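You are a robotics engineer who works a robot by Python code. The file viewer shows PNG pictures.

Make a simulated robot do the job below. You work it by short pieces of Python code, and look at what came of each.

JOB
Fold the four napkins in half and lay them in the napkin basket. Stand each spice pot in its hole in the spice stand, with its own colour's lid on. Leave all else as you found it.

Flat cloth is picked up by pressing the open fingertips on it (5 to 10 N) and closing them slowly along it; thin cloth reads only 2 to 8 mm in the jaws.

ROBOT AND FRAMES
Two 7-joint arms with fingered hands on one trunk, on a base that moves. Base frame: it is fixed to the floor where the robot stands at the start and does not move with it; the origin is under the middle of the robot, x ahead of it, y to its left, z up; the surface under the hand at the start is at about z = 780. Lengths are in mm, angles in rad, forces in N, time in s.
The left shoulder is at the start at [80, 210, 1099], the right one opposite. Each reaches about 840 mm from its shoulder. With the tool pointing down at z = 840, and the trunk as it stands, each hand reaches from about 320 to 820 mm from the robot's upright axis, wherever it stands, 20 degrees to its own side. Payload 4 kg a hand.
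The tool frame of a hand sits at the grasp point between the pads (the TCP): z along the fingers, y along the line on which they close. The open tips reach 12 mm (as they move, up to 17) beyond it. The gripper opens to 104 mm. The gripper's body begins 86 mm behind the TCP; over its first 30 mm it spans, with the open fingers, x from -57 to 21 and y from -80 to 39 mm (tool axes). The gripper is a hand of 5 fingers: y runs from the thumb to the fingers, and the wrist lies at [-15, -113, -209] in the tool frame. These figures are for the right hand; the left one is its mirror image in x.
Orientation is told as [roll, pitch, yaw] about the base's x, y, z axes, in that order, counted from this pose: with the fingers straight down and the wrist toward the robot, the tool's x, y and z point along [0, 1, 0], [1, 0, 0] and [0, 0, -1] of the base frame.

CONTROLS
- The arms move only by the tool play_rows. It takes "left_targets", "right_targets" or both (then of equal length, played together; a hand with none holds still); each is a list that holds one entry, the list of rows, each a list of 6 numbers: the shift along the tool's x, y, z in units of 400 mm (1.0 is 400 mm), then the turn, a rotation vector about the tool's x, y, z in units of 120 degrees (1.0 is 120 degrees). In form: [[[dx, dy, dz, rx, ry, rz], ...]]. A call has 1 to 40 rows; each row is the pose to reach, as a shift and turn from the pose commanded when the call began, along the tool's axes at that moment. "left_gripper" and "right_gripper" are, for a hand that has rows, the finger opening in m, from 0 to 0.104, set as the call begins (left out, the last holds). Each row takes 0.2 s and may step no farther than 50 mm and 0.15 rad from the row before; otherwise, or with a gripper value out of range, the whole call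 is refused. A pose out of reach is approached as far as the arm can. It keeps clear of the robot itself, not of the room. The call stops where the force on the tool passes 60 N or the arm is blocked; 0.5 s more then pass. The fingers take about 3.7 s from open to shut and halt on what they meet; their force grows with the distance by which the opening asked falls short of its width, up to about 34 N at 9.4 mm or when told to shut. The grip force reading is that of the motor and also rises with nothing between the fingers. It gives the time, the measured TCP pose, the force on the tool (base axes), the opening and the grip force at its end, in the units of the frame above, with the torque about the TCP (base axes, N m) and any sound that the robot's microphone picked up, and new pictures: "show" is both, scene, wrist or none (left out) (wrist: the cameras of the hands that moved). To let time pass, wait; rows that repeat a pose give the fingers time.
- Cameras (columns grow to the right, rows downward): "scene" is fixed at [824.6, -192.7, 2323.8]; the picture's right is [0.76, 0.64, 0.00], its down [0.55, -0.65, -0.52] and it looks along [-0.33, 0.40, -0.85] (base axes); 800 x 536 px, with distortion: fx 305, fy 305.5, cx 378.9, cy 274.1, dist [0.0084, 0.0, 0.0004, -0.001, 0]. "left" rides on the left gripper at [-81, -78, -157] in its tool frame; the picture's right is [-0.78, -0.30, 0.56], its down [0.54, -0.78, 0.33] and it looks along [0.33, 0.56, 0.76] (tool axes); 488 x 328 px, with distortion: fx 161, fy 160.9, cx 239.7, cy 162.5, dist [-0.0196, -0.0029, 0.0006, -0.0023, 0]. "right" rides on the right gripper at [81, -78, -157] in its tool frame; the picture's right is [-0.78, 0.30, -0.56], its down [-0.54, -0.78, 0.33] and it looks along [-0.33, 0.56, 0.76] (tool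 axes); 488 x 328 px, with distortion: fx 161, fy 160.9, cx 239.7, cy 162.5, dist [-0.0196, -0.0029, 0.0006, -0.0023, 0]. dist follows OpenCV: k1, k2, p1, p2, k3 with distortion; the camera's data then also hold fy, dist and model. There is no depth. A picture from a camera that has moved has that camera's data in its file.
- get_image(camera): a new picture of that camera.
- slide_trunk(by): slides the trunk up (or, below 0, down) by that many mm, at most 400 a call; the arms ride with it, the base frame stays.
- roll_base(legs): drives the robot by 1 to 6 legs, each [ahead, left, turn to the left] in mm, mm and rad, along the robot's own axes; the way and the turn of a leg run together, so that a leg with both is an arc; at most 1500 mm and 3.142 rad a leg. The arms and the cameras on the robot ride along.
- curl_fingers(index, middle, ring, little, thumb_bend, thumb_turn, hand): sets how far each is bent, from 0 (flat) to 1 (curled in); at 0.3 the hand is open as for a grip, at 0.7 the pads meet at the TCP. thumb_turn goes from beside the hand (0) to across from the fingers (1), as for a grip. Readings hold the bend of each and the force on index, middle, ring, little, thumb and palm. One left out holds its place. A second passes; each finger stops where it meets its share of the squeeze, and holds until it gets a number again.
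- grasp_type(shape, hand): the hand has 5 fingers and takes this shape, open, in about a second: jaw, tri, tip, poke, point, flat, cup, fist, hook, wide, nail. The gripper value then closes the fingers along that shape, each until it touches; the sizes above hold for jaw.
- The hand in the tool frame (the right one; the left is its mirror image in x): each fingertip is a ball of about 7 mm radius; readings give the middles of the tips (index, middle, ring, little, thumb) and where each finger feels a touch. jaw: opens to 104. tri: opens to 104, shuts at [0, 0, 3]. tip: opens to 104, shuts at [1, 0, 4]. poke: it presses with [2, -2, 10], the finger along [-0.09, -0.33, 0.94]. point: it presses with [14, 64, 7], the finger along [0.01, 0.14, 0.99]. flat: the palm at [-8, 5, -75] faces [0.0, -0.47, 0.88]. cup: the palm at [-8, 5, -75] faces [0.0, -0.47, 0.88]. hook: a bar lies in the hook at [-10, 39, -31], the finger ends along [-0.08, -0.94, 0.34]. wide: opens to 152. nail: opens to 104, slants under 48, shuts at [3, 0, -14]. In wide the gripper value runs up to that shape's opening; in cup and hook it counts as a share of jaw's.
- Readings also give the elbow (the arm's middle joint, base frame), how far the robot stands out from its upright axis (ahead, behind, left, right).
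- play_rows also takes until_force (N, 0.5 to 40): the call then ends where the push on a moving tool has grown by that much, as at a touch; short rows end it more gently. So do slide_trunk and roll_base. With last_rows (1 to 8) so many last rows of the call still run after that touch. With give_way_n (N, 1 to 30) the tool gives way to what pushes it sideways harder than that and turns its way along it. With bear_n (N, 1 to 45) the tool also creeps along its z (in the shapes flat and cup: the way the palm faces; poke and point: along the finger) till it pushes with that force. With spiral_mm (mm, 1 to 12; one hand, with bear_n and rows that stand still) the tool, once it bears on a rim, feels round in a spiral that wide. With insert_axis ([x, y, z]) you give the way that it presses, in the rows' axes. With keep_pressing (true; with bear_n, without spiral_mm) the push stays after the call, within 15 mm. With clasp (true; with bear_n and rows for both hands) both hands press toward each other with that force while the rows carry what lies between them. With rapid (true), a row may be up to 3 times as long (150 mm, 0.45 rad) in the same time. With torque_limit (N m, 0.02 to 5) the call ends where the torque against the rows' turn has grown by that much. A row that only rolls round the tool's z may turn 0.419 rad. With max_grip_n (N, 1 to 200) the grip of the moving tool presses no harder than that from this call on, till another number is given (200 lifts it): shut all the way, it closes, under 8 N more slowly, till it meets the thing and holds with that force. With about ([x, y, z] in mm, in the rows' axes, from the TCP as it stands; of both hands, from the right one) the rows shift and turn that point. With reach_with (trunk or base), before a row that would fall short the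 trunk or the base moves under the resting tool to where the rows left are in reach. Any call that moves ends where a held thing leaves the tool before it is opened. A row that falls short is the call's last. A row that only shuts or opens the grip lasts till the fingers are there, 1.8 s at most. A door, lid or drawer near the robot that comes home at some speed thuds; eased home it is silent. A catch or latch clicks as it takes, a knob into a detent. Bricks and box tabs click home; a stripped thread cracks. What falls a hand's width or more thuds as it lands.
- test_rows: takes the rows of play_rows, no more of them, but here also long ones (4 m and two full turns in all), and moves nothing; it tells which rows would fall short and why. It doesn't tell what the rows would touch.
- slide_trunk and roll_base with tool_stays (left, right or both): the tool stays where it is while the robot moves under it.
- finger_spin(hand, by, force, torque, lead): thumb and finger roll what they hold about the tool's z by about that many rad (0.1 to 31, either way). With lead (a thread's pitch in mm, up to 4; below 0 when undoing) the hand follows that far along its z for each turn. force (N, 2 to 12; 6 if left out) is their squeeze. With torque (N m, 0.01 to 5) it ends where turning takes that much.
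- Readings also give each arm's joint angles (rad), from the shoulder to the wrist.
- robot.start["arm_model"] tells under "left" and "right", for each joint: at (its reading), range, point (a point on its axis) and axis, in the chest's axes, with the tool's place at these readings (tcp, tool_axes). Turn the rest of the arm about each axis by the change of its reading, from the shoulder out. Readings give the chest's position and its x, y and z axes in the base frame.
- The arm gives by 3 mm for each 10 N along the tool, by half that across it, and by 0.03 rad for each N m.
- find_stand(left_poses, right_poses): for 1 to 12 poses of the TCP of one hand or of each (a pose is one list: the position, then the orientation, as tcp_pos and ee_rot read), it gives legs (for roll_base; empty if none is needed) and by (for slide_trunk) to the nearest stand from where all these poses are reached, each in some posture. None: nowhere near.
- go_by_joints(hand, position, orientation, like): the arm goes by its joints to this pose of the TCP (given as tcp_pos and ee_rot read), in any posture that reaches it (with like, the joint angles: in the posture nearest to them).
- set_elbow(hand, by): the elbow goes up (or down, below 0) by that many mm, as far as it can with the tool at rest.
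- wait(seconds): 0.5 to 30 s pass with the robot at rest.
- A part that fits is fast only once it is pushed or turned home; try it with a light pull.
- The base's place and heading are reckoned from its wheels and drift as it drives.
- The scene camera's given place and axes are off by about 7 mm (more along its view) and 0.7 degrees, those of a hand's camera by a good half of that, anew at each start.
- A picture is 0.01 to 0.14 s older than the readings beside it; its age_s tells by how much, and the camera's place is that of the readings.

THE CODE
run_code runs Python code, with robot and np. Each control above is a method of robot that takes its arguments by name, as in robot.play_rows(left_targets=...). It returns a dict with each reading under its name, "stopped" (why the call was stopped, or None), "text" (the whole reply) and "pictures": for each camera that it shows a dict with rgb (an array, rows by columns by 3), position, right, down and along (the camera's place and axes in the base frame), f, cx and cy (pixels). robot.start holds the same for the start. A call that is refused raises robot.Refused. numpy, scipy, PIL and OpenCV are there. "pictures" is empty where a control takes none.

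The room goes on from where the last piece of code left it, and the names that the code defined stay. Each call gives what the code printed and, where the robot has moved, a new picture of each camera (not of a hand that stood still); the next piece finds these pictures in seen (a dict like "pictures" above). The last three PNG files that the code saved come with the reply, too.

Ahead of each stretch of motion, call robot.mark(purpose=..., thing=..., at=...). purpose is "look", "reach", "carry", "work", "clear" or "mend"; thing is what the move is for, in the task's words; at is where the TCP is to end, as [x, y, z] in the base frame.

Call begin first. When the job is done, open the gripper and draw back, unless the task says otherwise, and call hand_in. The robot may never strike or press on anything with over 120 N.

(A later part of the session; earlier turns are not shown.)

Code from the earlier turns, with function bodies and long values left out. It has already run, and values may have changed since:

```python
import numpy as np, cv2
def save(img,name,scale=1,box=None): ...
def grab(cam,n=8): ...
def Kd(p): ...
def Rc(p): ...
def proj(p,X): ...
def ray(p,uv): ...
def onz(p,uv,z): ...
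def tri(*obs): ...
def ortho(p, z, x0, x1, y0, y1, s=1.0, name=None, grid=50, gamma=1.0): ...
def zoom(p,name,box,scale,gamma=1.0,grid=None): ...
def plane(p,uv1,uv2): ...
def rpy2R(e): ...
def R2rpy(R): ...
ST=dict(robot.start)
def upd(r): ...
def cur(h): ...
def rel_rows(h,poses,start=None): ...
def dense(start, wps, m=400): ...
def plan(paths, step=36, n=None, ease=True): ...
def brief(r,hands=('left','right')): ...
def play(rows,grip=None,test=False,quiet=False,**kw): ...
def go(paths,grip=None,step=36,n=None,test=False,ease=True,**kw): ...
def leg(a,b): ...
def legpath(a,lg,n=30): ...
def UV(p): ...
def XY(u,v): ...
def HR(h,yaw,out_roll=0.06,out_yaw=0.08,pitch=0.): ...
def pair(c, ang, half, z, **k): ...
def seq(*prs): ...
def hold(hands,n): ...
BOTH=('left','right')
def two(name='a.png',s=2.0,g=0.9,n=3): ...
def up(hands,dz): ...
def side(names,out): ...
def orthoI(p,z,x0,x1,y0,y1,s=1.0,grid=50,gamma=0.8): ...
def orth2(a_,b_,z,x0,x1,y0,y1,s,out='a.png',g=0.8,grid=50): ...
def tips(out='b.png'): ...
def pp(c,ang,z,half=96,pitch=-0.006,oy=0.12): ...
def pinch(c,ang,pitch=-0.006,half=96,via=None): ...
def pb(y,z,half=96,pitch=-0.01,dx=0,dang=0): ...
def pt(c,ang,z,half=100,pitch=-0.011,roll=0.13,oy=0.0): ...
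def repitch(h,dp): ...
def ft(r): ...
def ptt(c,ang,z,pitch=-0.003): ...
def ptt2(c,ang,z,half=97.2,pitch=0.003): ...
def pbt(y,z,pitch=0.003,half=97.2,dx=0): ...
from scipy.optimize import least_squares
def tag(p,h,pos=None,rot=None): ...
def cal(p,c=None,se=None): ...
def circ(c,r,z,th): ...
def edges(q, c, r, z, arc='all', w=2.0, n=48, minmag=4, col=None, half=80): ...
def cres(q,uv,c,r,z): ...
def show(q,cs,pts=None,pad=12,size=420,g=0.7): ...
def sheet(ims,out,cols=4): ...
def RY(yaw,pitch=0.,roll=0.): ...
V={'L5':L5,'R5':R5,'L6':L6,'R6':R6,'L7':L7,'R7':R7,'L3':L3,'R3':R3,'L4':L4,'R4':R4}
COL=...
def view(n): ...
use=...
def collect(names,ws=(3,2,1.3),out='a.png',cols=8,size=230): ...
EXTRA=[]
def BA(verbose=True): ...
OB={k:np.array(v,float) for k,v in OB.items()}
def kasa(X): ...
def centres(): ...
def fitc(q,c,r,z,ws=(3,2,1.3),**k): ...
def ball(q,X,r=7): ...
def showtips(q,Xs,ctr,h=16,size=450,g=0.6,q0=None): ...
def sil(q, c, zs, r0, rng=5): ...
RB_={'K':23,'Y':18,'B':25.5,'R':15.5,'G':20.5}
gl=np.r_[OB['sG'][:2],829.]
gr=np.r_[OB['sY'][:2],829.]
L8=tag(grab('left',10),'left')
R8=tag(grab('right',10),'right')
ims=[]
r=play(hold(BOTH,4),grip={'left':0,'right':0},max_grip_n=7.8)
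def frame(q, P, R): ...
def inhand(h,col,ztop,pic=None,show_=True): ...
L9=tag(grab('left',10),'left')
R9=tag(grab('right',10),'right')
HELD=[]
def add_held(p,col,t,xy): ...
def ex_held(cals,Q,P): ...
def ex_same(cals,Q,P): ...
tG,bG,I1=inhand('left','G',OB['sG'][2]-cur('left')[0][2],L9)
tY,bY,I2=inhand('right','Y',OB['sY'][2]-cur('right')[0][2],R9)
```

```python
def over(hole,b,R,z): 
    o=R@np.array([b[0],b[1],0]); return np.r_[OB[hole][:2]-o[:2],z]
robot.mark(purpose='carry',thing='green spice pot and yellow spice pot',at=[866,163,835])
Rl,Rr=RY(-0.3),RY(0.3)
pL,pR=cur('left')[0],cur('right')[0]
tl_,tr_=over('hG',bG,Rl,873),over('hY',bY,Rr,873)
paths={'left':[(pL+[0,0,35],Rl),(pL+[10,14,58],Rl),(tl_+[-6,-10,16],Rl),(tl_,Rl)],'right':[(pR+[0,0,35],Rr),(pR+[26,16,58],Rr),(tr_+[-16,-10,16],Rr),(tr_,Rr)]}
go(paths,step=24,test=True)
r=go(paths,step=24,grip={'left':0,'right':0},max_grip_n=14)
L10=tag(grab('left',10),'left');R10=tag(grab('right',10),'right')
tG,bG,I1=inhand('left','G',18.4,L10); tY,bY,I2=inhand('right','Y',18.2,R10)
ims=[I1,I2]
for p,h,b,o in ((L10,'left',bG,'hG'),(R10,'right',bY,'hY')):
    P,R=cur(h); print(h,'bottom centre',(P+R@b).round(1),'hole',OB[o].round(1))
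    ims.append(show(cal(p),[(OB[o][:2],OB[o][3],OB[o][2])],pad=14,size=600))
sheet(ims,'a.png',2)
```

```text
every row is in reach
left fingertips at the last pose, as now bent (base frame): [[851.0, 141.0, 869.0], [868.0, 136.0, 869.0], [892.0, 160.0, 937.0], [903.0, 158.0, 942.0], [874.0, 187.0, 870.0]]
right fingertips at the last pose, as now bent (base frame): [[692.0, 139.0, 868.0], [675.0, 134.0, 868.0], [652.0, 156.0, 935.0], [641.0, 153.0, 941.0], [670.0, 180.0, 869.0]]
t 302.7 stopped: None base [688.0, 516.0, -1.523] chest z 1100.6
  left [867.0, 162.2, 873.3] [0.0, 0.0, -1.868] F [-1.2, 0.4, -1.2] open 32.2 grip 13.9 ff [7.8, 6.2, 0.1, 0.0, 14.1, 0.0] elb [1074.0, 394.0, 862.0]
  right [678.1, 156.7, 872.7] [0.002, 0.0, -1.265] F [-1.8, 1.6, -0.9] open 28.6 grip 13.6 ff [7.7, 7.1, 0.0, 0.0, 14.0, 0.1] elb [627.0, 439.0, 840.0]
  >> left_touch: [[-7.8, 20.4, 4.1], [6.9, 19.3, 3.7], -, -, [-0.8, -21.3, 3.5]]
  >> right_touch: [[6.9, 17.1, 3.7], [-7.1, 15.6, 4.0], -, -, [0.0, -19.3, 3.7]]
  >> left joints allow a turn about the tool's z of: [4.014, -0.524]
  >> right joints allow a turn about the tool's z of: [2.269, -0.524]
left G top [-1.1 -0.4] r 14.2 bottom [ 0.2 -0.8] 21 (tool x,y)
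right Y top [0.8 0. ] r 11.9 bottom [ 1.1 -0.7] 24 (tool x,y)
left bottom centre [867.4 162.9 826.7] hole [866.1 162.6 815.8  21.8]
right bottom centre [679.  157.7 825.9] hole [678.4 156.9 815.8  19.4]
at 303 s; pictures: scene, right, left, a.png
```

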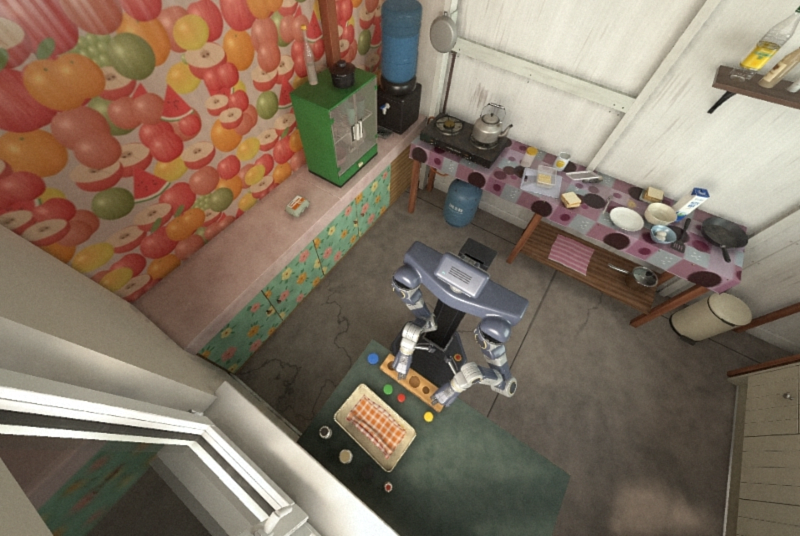

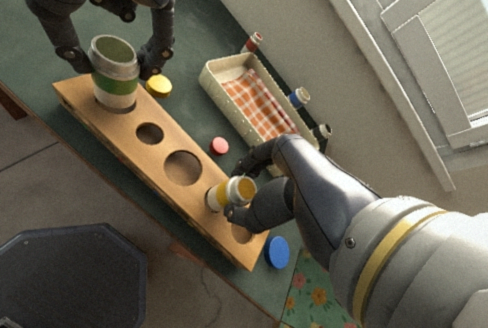

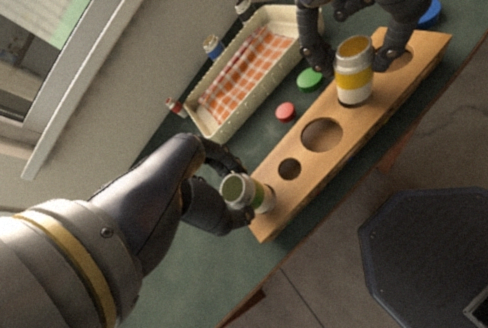

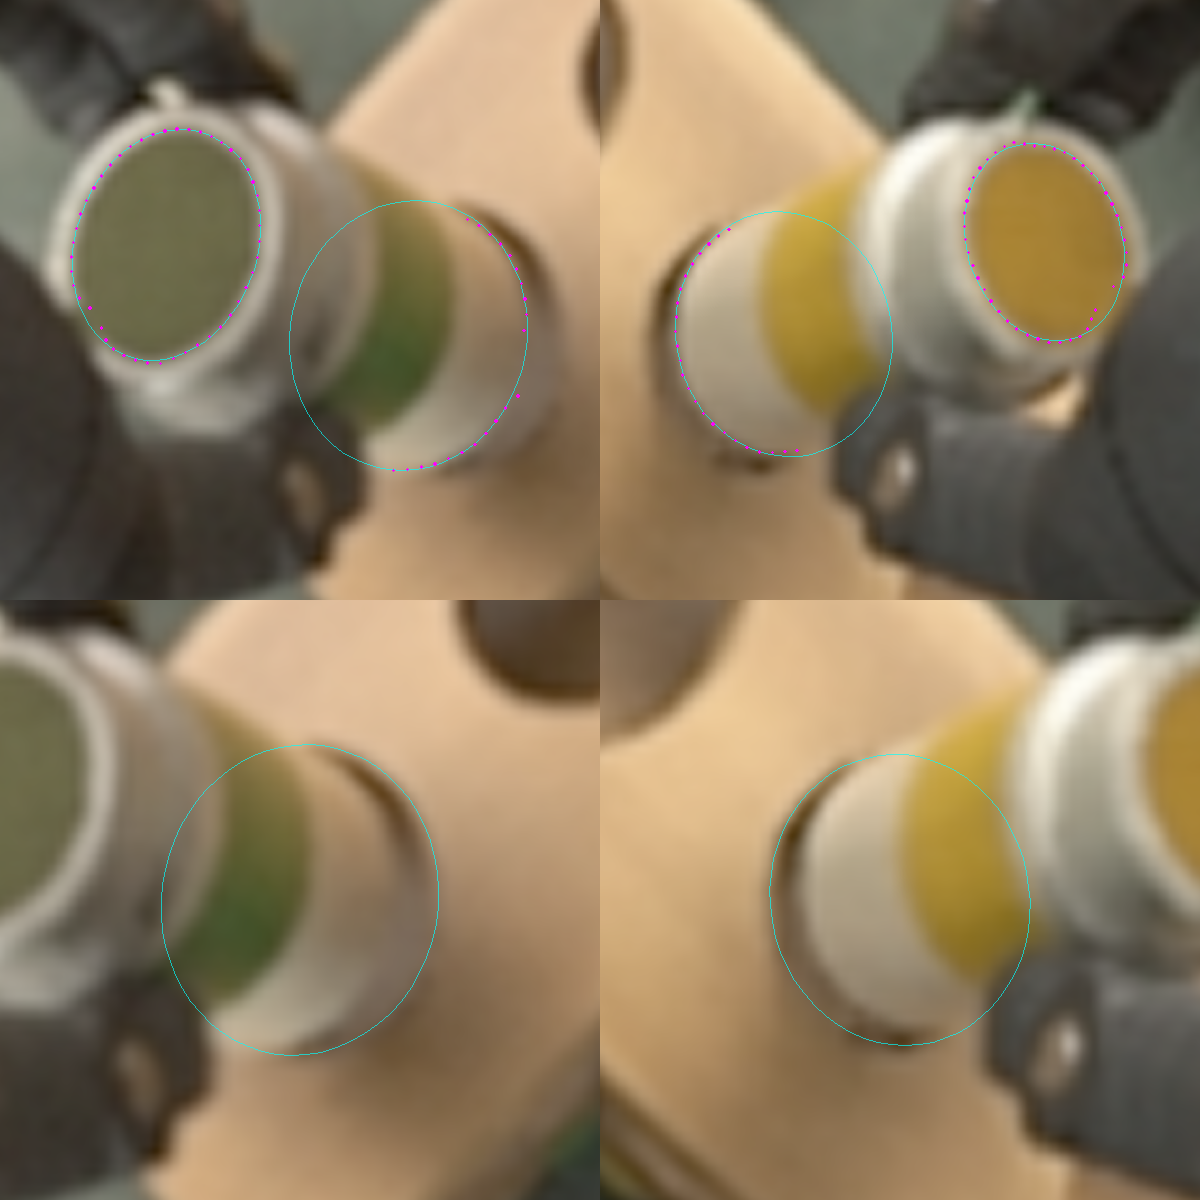

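```python
def bias(p,objs):
    q=cal(p); d=[]
    for o in objs:
        c2,r2,E,e=fitc(q,OB[o][:2],OB[o][3],OB[o][2],ws=(2,1.3),col=COL.get(o,COL['h']),minmag=2.5); d.append(c2-OB[o][:2]); print(p['hand'],o,(c2-OB[o][:2]).round(1),round(r2-OB[o][3],1),len(E))
    return np.mean(d,0)
dl=bias(L10,['hR','hB']); dr=bias(R10,['hB','hR'])
tl_=over('hG',(bG+tG)/2,Rl,0)+np.r_[dl,0]; tr_=over('hY',(bY+tY)/2,Rr,0)+np.r_[dr,0]
print(tl_,tr_)
zs=[868,863,858,853,848,843,839,836,833,830]
r=play({'left':[(tl_+[0,0,z],Rl) for z in zs],'right':[(tr_+[0,0,z],Rr) for z in zs]},until_force=5)
pl,pr=tips()
```

```text
left hR [ 0.5 -0.2] -0.1 48
left hB [0.6 0.1] 0.1 48
right hB [-0.   0.8] 0.0 48
right hR [-0.1  0.4] -0.0 48
[866.928 161.797   0.   ] [677.489 156.913   0.   ]
t 304.9 stopped: stopped in row 8 (left hand): the force on the tool changed by as much as was asked; the commanded pose now lies on the row's line, as far along as the tool got base [688.0, 516.0, -1.523] chest z 1100.5
  left [868.0, 161.5, 841.0] [-0.002, 0.002, -1.876] F [-0.9, -0.1, 1.0] open 32.2 grip 14.1 ff [8.2, 6.4, 0.1, 0.0, 14.2, 0.0] elb [1051.0, 435.0, 842.0]
  right [676.5, 156.7, 840.9] [-0.007, 0.0, -1.274] F [-1.4, 1.9, -0.2] open 29.0 grip 13.8 ff [7.8, 7.0, 0.1, 0.0, 14.2, 0.1] elb [583.0, 450.0, 820.0]
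  >> left_touch: [[-7.9, 20.2, 4.5], [6.9, 18.4, 3.8], -, -, [1.2, -21.2, 3.0]]
  >> right_touch: [[6.7, 17.0, 4.2], [-7.2, 15.8, 4.2], -, -, [0.3, -18.9, 2.9]]
  >> left joints allow a turn about the tool's z of: [4.014, -0.524]
  >> right joints allow a turn about the tool's z of: [3.491, -0.873]
  >> stopped in row 8 (left hand): the force on the tool changed by as much as was asked; the commanded pose now lies on the row's line, as far along as the tool got
at 305 s; pictures: scene, right, left, b.png
```

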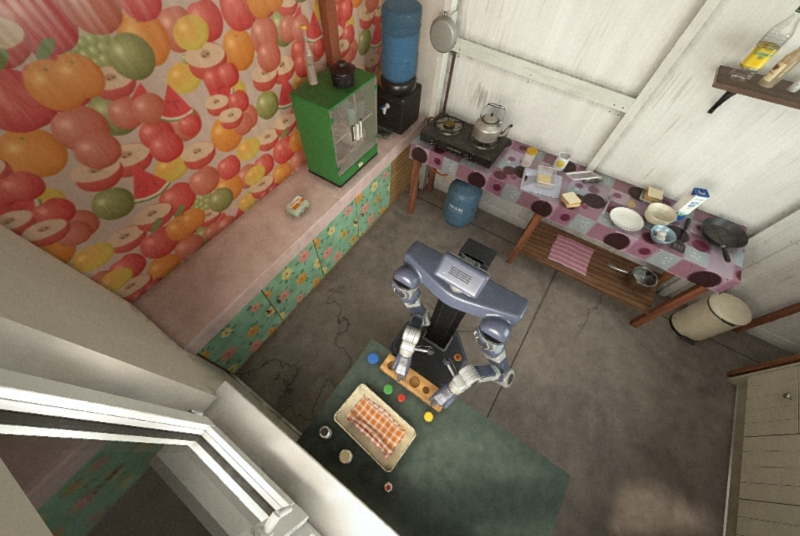

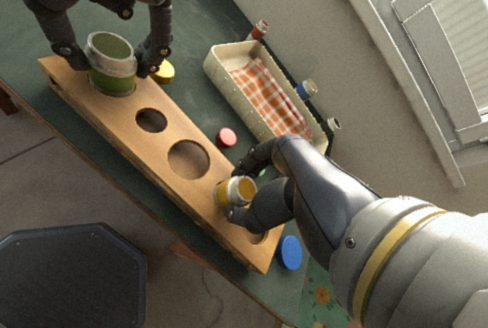

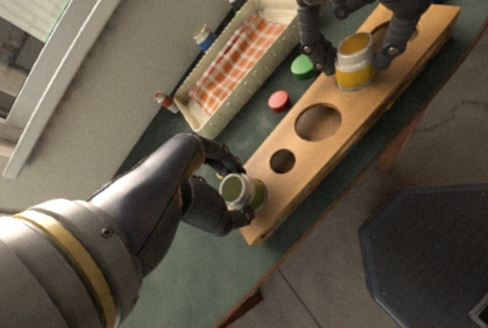

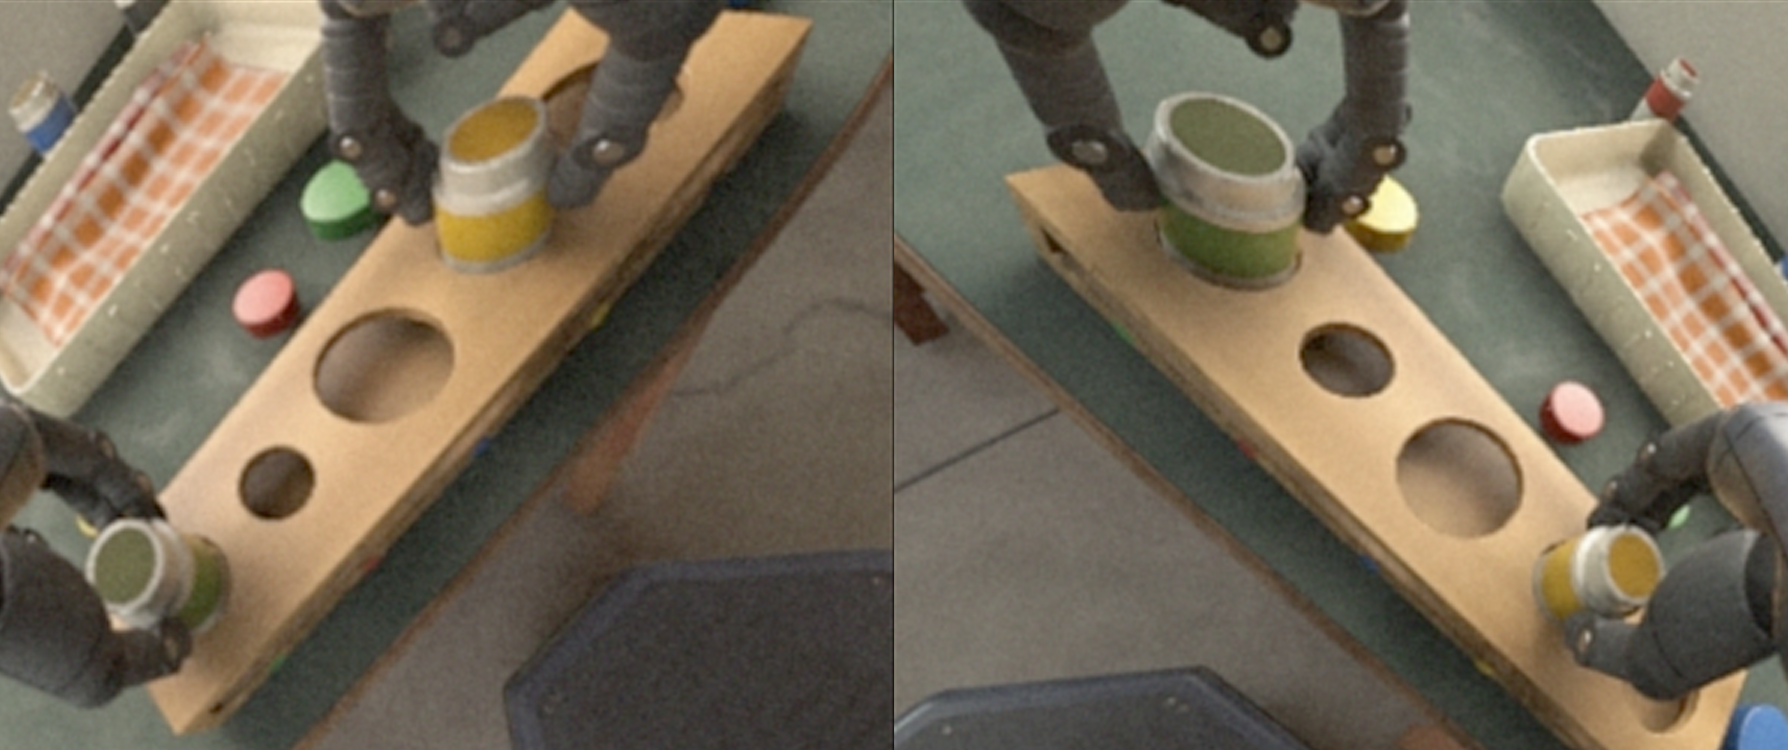

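```python
r=play(hold(BOTH,4),bear_n=5)
```

```text
t 305.9 stopped: None base [688.0, 516.0, -1.523] chest z 1100.7
  left [867.1, 161.6, 840.8] [-0.002, 0.0, -1.876] F [-0.5, 0.3, 2.7] open 32.3 grip 14.0 ff [8.1, 6.5, 0.0, 0.0, 14.7, 0.0] elb [1051.0, 435.0, 842.0]
  right [676.8, 156.9, 840.5] [-0.005, -0.003, -1.274] F [-1.9, 1.5, 3.8] open 28.6 grip 13.8 ff [6.7, 7.1, 0.1, 0.1, 14.0, 0.1] elb [582.0, 450.0, 819.0]
  >> left_mean force: [-0.37, 0.45, 2.84]
  >> left_touch: [[-8.3, 19.7, 3.6], [7.1, 18.6, 4.2], -, -, [1.3, -21.2, 2.5]]
  >> right_mean force: [-1.67, 1.54, 3.24]
  >> right_touch: [[8.5, 16.9, 3.5], [-8.2, 16.6, 2.9], -, -, [0.6, -18.5, 3.1]]
  >> left joints allow a turn about the tool's z of: [4.014, -0.698]
  >> right joints allow a turn about the tool's z of: [3.491, -0.873]
at 306 s; pictures: scene
```

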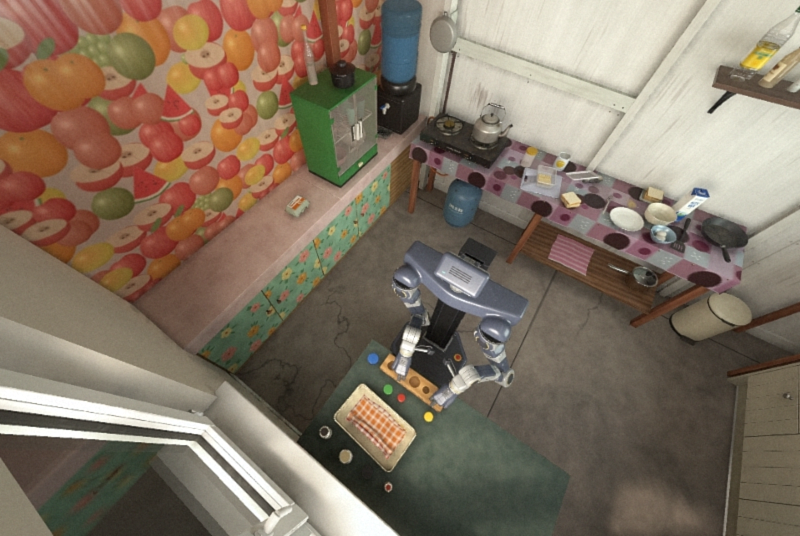

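```python
robot.mark(purpose='clear',thing='green spice pot and yellow spice pot',at=[867,150,895])
r=play(hold(BOTH,3),grip={'left':54,'right':50},quiet=True)
r=go({h:[(cur(h)[0]+[0,0,30],cur(h)[1]),(cur(h)[0]+[0,-6,54],cur(h)[1])] for h in BOTH},n=4)
L11=tag(grab('left',10),'left');R11=tag(grab('right',10),'right')
side([zoom(L11,None,(190,0,488,280),3,0.7),zoom(R11,None,(0,0,298,280),3,0.7)],'b.png')
for h,o,yaws in (('left','sR',(0,-0.2)),('right','sK',(0,0.15,0.3)),('right','sB',(0.15,0.3,0.45)),('left','sB',(-0.3,))):
    for y in yaws:
        t=np.r_[OB[o][:2],829.]
        a={h+'_targets':[rel_rows(h,[(t+[0,0,70],RY(y)),(t,RY(y))])]}
        print(h,o,y,robot.test_rows(**a)['text'].split('\n')[0][:300])
```

```text
t 309.8 stopped: None base [688.0, 516.0, -1.523] chest z 1101.1
  left [866.4, 155.0, 893.8] [0.0, 0.002, -1.876] F [0.0, 0.7, -1.4] open 54.3 grip 0.2 ff [0.0, 0.0, 0.1, 0.0, 0.0, 0.0] elb [1088.9, 365.0, 883.0]
  right [676.3, 150.2, 893.0] [-0.009, -0.002, -1.274] F [-2.1, 0.9, -1.1] open 49.7 grip 0.1 ff [0.0, 0.0, 0.0, 0.0, 0.1, 0.0] elb [648.0, 424.0, 853.0]
  >> left joints allow a turn about the tool's z of: [3.84, -0.349]
  >> right joints allow a turn about the tool's z of: [2.094, -1.571]
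left sR 0 every row is in reach
left sR -0.2 every row is in reach
right sK 0 every row is in reach
right sK 0.15 every row is in reach
right sK 0.3 every row is in reach
right sB 0.15 right hand would fall short: row 1, 2 (row 1: joint 4 at its end (1 is at the shoulder); short by 14.0 mm and 0.0 rad; no clear posture reaches the last pose from here; it does with the base 100.0 mm ahead and 0.0 to the left; it does with the tool turned by [-0.524, -0.087, 0.0] rad about the base 
right sB 0.3 right hand would fall short: row 1, 2 (row 1: joint 4 at its end (1 is at the shoulder); short by 16.0 mm and 0.0 rad; no clear posture reaches the last pose from here; it does with the base 100.0 mm ahead and 0.0 to the left; it does with the tool turned by [-0.506, -0.157, 0.0] rad about the base 
right sB 0.45 right hand would fall short: row 1, 2 (row 1: joint 4 at its end (1 is at the shoulder); short by 20.0 mm and 0.0 rad; no clear posture reaches the last pose from here; it does with the base 100.0 mm ahead and 0.0 to the left; it does with the tool turned by [-0.471, -0.227, 0.0] rad about the base 
left sB -0.3 left hand would fall short: row 1, 2 (row 1: joint 4 at its end (1 is at the shoulder); short by 36.0 mm and 0.0 rad; no clear posture reaches the last pose from here; it does with the base 100.0 mm ahead and 0.0 to the left; with reach_with the robot looks for a place from which the rows are in rea
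at 310 s; pictures: scene, right, left, b.png
```

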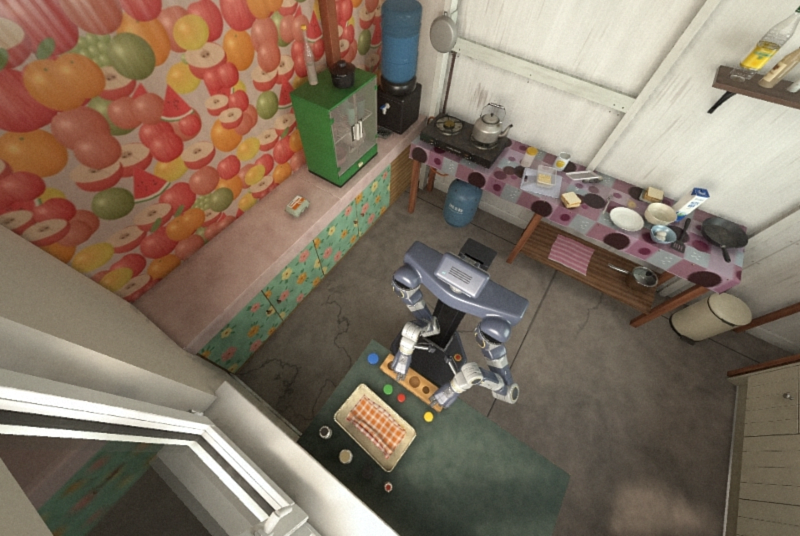

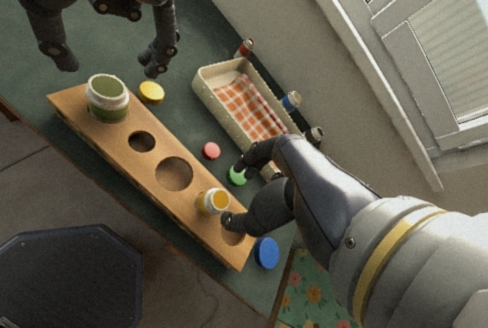

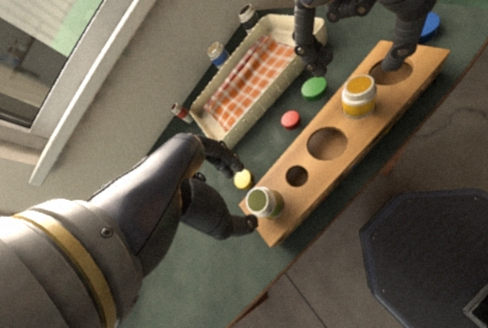

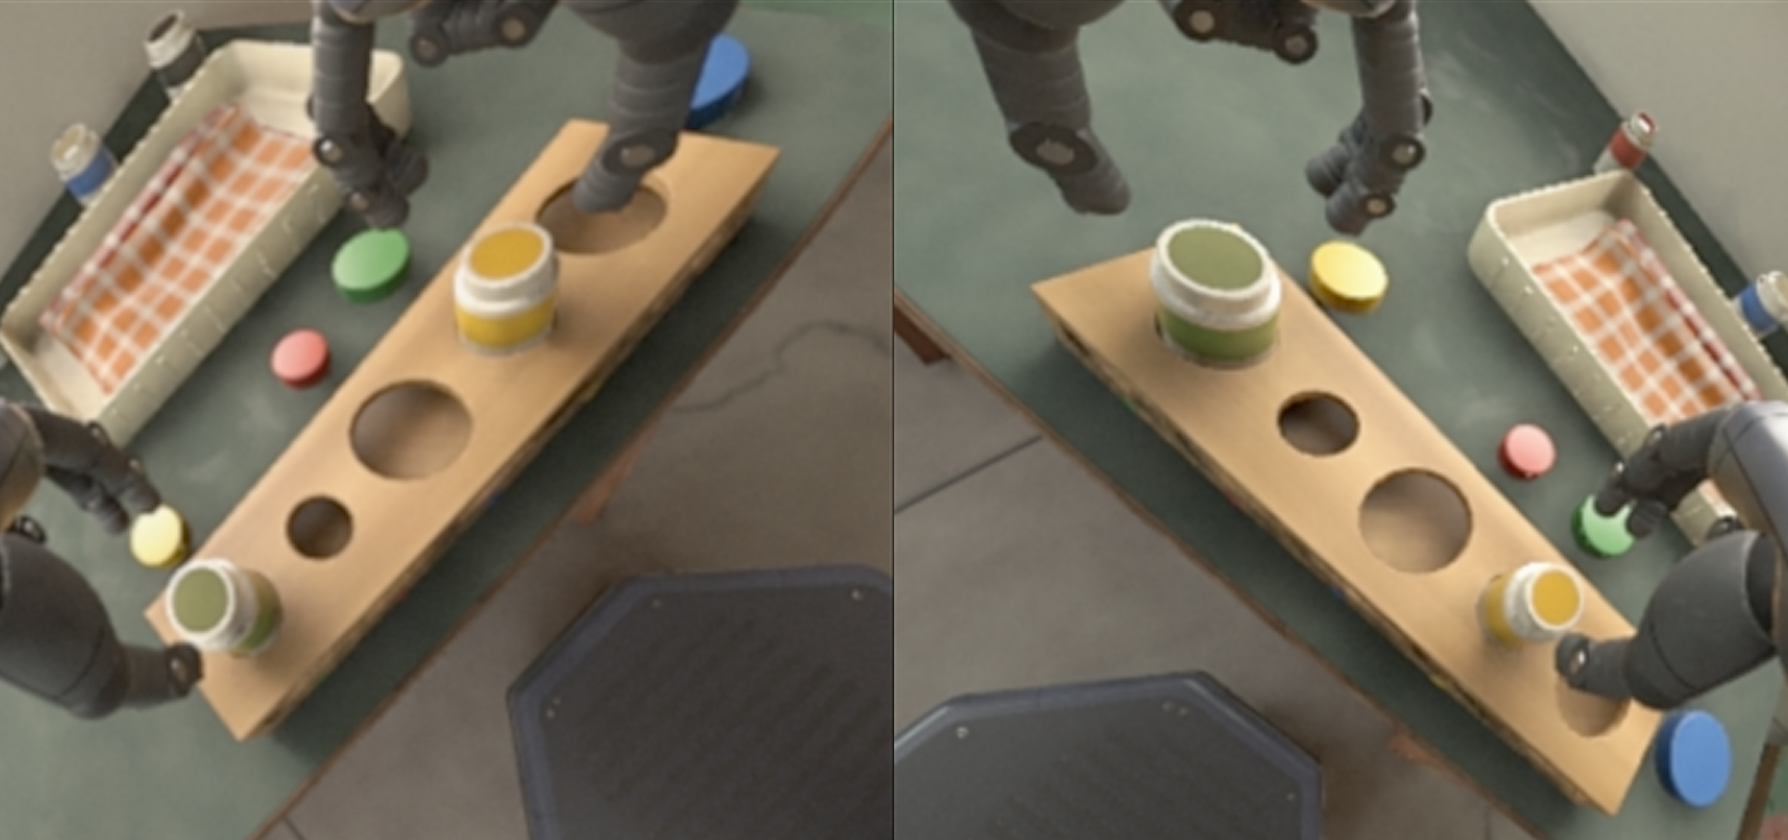

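```python
robot.mark(purpose='reach',thing='red spice pot and black spice pot',at=[891,-246,830])
Rl,Rr=RY(-0.25),RY(0.3)
gl=np.r_[OB['sR'][:2],874.]; gr=np.r_[OB['sK'][:2],874.]
paths={'left':[(np.array([872,60,908.]),RY(-0.28)),(gl+[-3,45,26],Rl),(gl,Rl)],'right':[(np.array([645,55,908.]),Rr),(gr+[10,45,26],Rr),(gr,Rr)]}
go({h:w+[(w[-1][0]-[0,0,45],w[-1][1])] for h,w in paths.items()},test=True)
r=go(paths,grip={'left':46,'right':58},step=36)
L12=tag(grab('left',10),'left');R12=tag(grab('right',10),'right'); V['L12']=L12;V['R12']=R12
bias(L12,['sR','lK','sB']);bias(R12,['sK','sB','lK'])
side([zoom(L12,None,(150,30,448,280),3,0.7),zoom(R12,None,(40,30,338,280),3,0.7)],'b.png')
```

```text
every row is in reach
left fingertips at the last pose, as now bent (base frame): [[874.0, -277.0, 826.0], [892.0, -281.0, 826.0], [917.0, -245.0, 886.0], [928.0, -247.0, 892.0], [900.0, -211.0, 827.0]]
right fingertips at the last pose, as now bent (base frame): [[574.0, -287.0, 824.0], [557.0, -292.0, 824.0], [529.0, -259.0, 882.0], [519.0, -262.0, 889.0], [546.0, -227.0, 825.0]]
t 313.9 stopped: None base [688.0, 516.0, -1.523] chest z 1101.1
  left [891.1, -246.7, 874.4] [0.007, 0.0, -1.82] F [-0.3, 1.5, 0.3] open 45.8 grip 0.0 ff [0.0, 0.0, 0.0, 0.0, 0.0, 0.0] elb [968.0, 160.0, 1042.0]
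  right [555.1, -258.3, 872.5] [0.005, -0.002, -1.265] F [-1.3, 1.4, -0.1] open 57.8 grip 0.1 ff [0.0, 0.0, 0.0, 0.0, 0.0, 0.0] elb [551.0, 142.0, 1033.0]
  >> left joints allow a turn about the tool's z of: [0.175, -0.873]
  >> right joints allow a turn about the tool's z of: [0.873, -0.175]
left sR [ 0.3 -0.4] 0.9 48
left lK [-0.4 -0.3] 0.4 47
left sB [-0.5 -0.2] 1.3 48
right sK [-0.1 -0.6] 0.8 48
right sB [-0.2 -1. ] 1.2 46
right lK [ 0.4 -0.6] 0.1 48
at 314 s; pictures: scene, right, left, b.png
```

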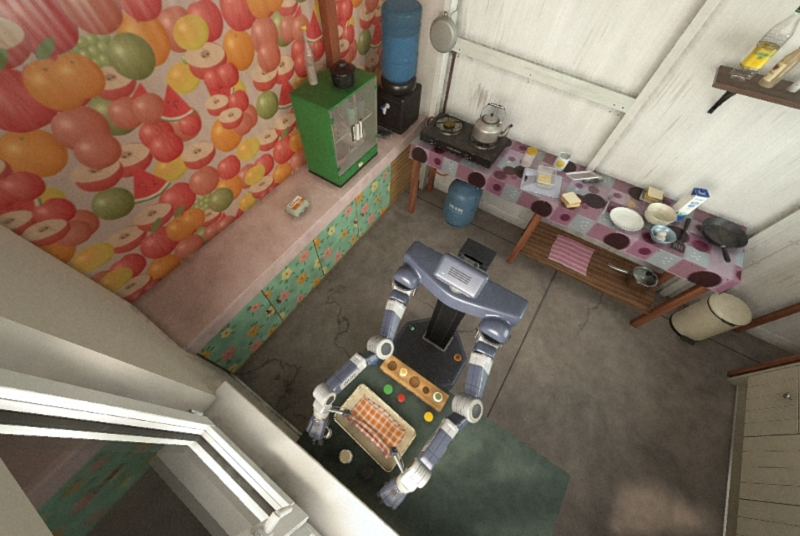

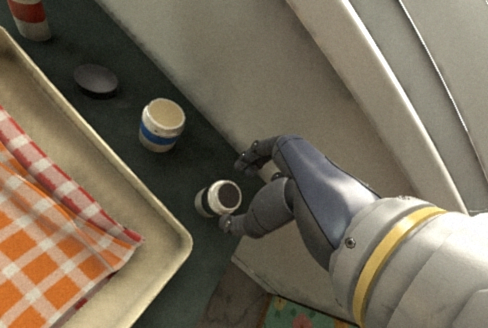

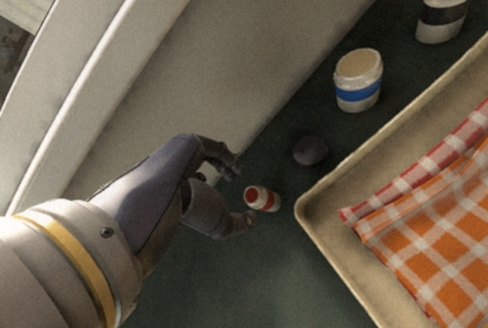

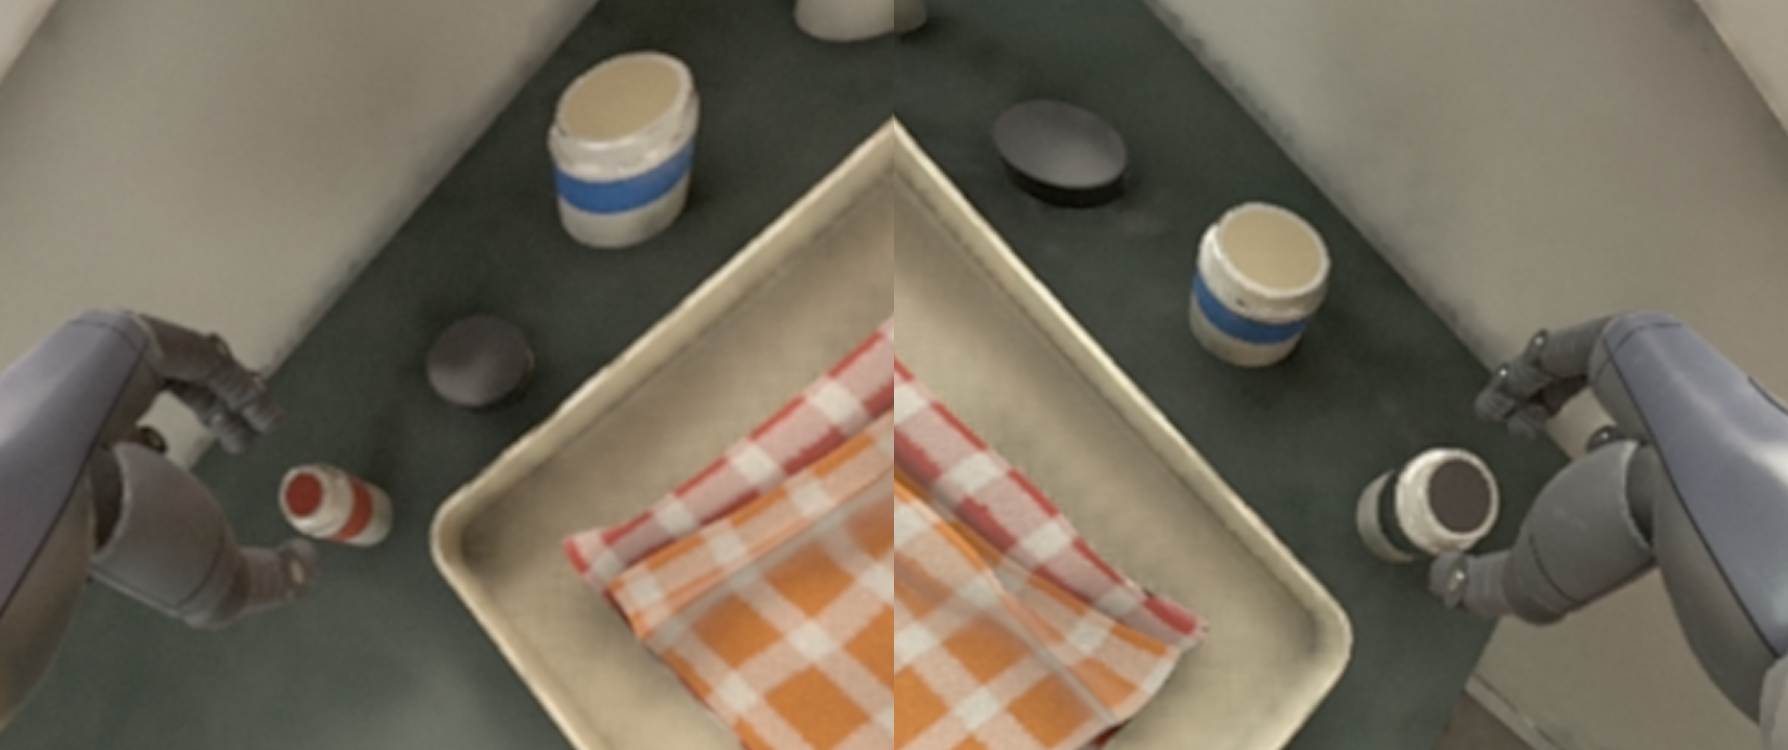

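```python
gl=np.r_[OB['sR'][:2]+[0.3,-0.4],830.]+0.5*Rl[:,1]; gr=np.r_[OB['sK'][:2]+[-0.1,-0.6],830.]+0.5*Rr[:,1]
r=go({'left':[(gl+[0,0,22],Rl),(gl,Rl)],'right':[(gr+[0,0,22],Rr),(gr,Rr)]},n=5)
r=play(hold(BOTH,4),grip={'left':0,'right':0},max_grip_n=7.8)
ZT=847.5
zl,zr=ZT-cur('left')[0][2],ZT-cur('right')[0][2]
tR,bR,I1=inhand('left','R',zl); tK,bK,I2=inhand('right','K',zr); sheet([I1,I2],'a.png')
```

```text
t 315.2 stopped: None base [688.0, 516.0, -1.523] chest z 1101.1
  left [890.8, -246.8, 830.3] [-0.007, -0.002, -1.822] F [0.6, 1.7, 1.7] open 45.8 grip 0.1 ff [0.1, 0.0, 0.0, 0.0, 0.0, 0.0] elb [962.0, 162.0, 1024.0]
  right [554.8, -260.4, 829.7] [0.005, 0.0, -1.274] F [-0.8, 1.6, -0.7] open 57.8 grip 0.1 ff [0.0, 0.1, 0.0, 0.0, 0.0, 0.0] elb [544.0, 145.0, 1018.0]
  >> left joints allow a turn about the tool's z of: [0.175, -0.873]
  >> right joints allow a turn about the tool's z of: [0.873, -0.175]
t 317.5 stopped: None base [688.0, 516.0, -1.523] chest z 1101.1
  left [890.8, -246.8, 830.4] [-0.007, -0.002, -1.82] F [0.6, 1.7, 1.9] open 24.4 grip 7.1 ff [3.1, 2.6, 0.1, 0.0, 6.1, 0.0] elb [962.0, 162.0, 1025.0]
  right [554.8, -260.5, 830.1] [0.004, 0.0, -1.274] F [-1.3, 2.1, -0.5] open 39.8 grip 7.7 ff [4.0, 3.7, 0.0, 0.0, 7.7, 0.0] elb [544.0, 145.0, 1018.0]
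  >> left_mean force: [0.56, 1.67, 1.82]
  >> left_touch: [[-7.0, 14.3, 4.0], [5.7, 14.6, 3.5], -, -, [0.9, -16.2, 3.1]]
  >> right_mean force: [-1.11, 1.97, -0.57]
  >> right_touch: [[7.1, 20.9, 3.9], [-6.8, 21.9, 3.9], -, -, [0.8, -25.0, 2.9]]
  >> left joints allow a turn about the tool's z of: [0.175, -0.873]
  >> right joints allow a turn about the tool's z of: [0.873, -0.175]
left R top [ 0.7 -0.3] r 9.7 bottom [ 0.6 -0.8] 24 (tool x,y)
right K top [-1.  -0.2] r 16.8 bottom [-0.3 -1.2] 24 (tool x,y)
at 318 s; pictures: scene, right, left, a.png
```

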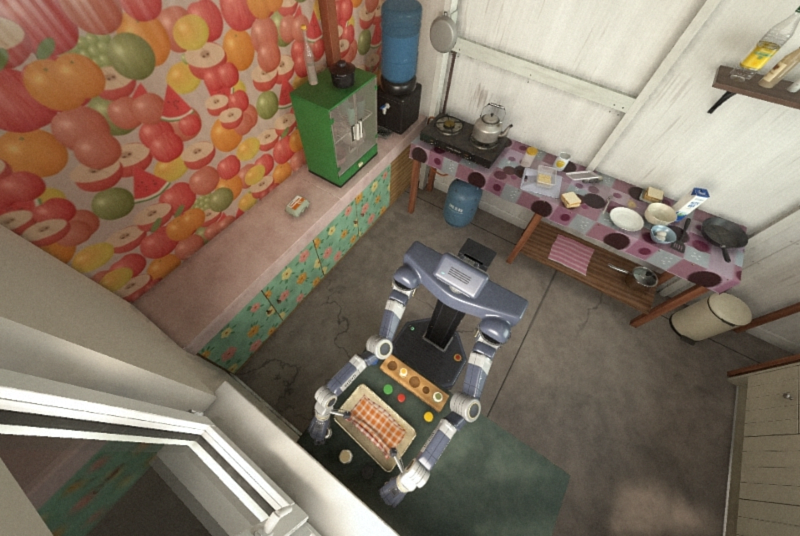

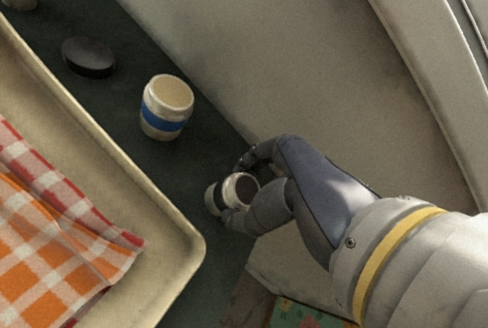

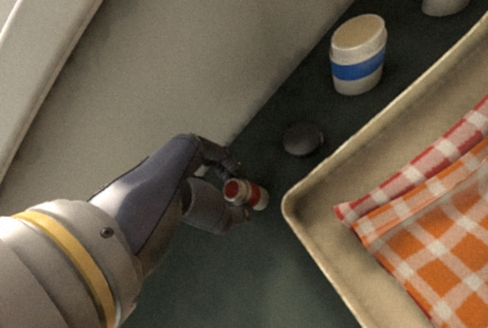

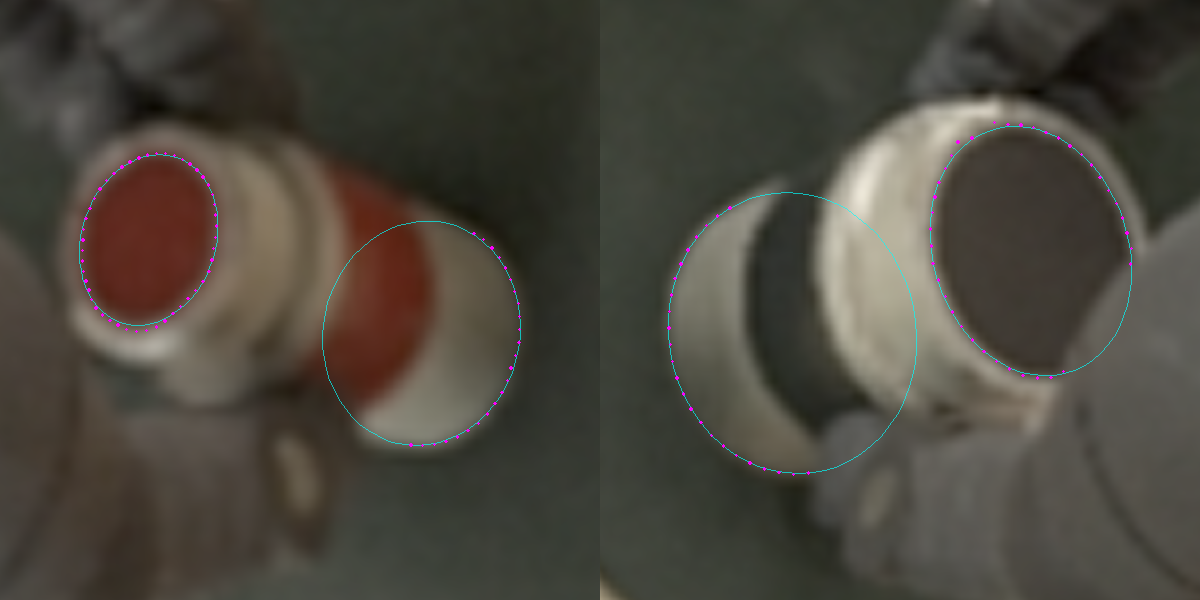

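```python
robot.mark(purpose='carry',thing='red spice pot and black spice pot',at=[808,161,842])
pL,pR=cur('left')[0],cur('right')[0]
Rl2,Rr2=RY(-0.3),RY(0.3)
tl_,tr_=over('hR',(bR+tR)/2,Rl2,874)+[0.5,0,0],over('hK',(bK+tK)/2,Rr2,874)+[0,0.5,0]
paths={'left':[(pL+[0,0,40],Rl),(pL+[-6,40,74],Rl),(np.array([840,-20,906.]),Rl2),(tl_+[1,-32,25],Rl2),(tl_+[0,-2,10],Rl2),(tl_,Rl2)],
       'right':[(pR+[0,0,40],Rr),(pR+[5,40,74],Rr),(np.array([590,-25,906.]),Rr2),(tr_+[-3,-32,25],Rr2),(tr_+[0,-2,10],Rr2),(tr_,Rr2)]}
go(paths,step=32,test=True)
r=go(paths,step=32,grip={'left':0,'right':0},max_grip_n=14)
L13=tag(grab('left',10),'left');R13=tag(grab('right',10),'right')
tR,bR,I1=inhand('left','R',zl,L13); tK,bK,I2=inhand('right','K',zr,R13)
ims=[I1,I2]
for p,h,b,o in ((L13,'left',bR,'hR'),(R13,'right',bK,'hK')):
    P,R=cur(h); print(h,'bottom centre',(P+R@b).round(1),'hole',OB[o].round(1))
    ims.append(show(cal(p),[(OB[o][:2],OB[o][3],OB[o][2])],pad=14,size=600))
sheet(ims,'a.png',2)
dl=bias(L13,['hB','lR','lG']); dr=bias(R13,['hB','lR','lG'])
```

```text
every row is in reach
left fingertips at the last pose, as now bent (base frame): [[793.0, 145.0, 870.0], [811.0, 140.0, 870.0], [833.0, 160.0, 938.0], [844.0, 157.0, 943.0], [814.0, 182.0, 871.0]]
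right fingertips at the last pose, as now bent (base frame): [[632.0, 134.0, 870.0], [615.0, 127.0, 870.0], [590.0, 153.0, 938.0], [579.0, 151.0, 943.0], [607.0, 184.0, 871.0]]
t 322.4 stopped: None base [688.0, 516.0, -1.523] chest z 1100.3
  left [807.8, 160.5, 873.2] [0.003, -0.002, -1.871] F [-1.1, 0.6, -0.3] open 23.2 grip 14.2 ff [8.1, 5.6, 0.1, 0.0, 14.2, 0.0] elb [1083.0, 325.0, 897.0]
  right [615.5, 155.2, 873.4] [-0.003, 0.002, -1.272] F [-0.7, 1.3, -1.5] open 38.2 grip 14.2 ff [6.7, 6.3, 0.0, 0.0, 12.9, 0.1] elb [650.0, 437.0, 854.0]
  >> left_touch: [[-7.1, 14.0, 3.7], [7.0, 14.5, 4.3], -, -, [0.1, -15.8, 2.5]]
  >> right_touch: [[7.3, 20.8, 3.8], [-6.8, 21.3, 4.5], -, -, [1.2, -25.2, 2.6]]
  >> left joints allow a turn about the tool's z of: [4.189, -0.349]
  >> right joints allow a turn about the tool's z of: [3.665, -0.349]
left R top [0.6 0.1] r 9.4 bottom [ 0.8 -1.3] 22 (tool x,y)
right K top [-0.7 -0.6] r 16.8 bottom [-0.5 -1.5] 24 (tool x,y)
left bottom centre [809.  161.4 825.3] hole [807.6 160.8 815.8  16.8]
right bottom centre [614.5 156.5 825.8] hole [615.  155.  815.8  24.4]
left hB [0.2 0.2] 0.1 48
left lR [ 0.2 -0.4] -0.1 48
left lG [-0.  -0.4] 0.1 48
right hB [-0.4  1.1] 0.2 48
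right lR [-0.1  0.7] -0.3 48
right lG [-0.   0.7] -0.3 48
at 322 s; pictures: scene, right, left, a.png
```

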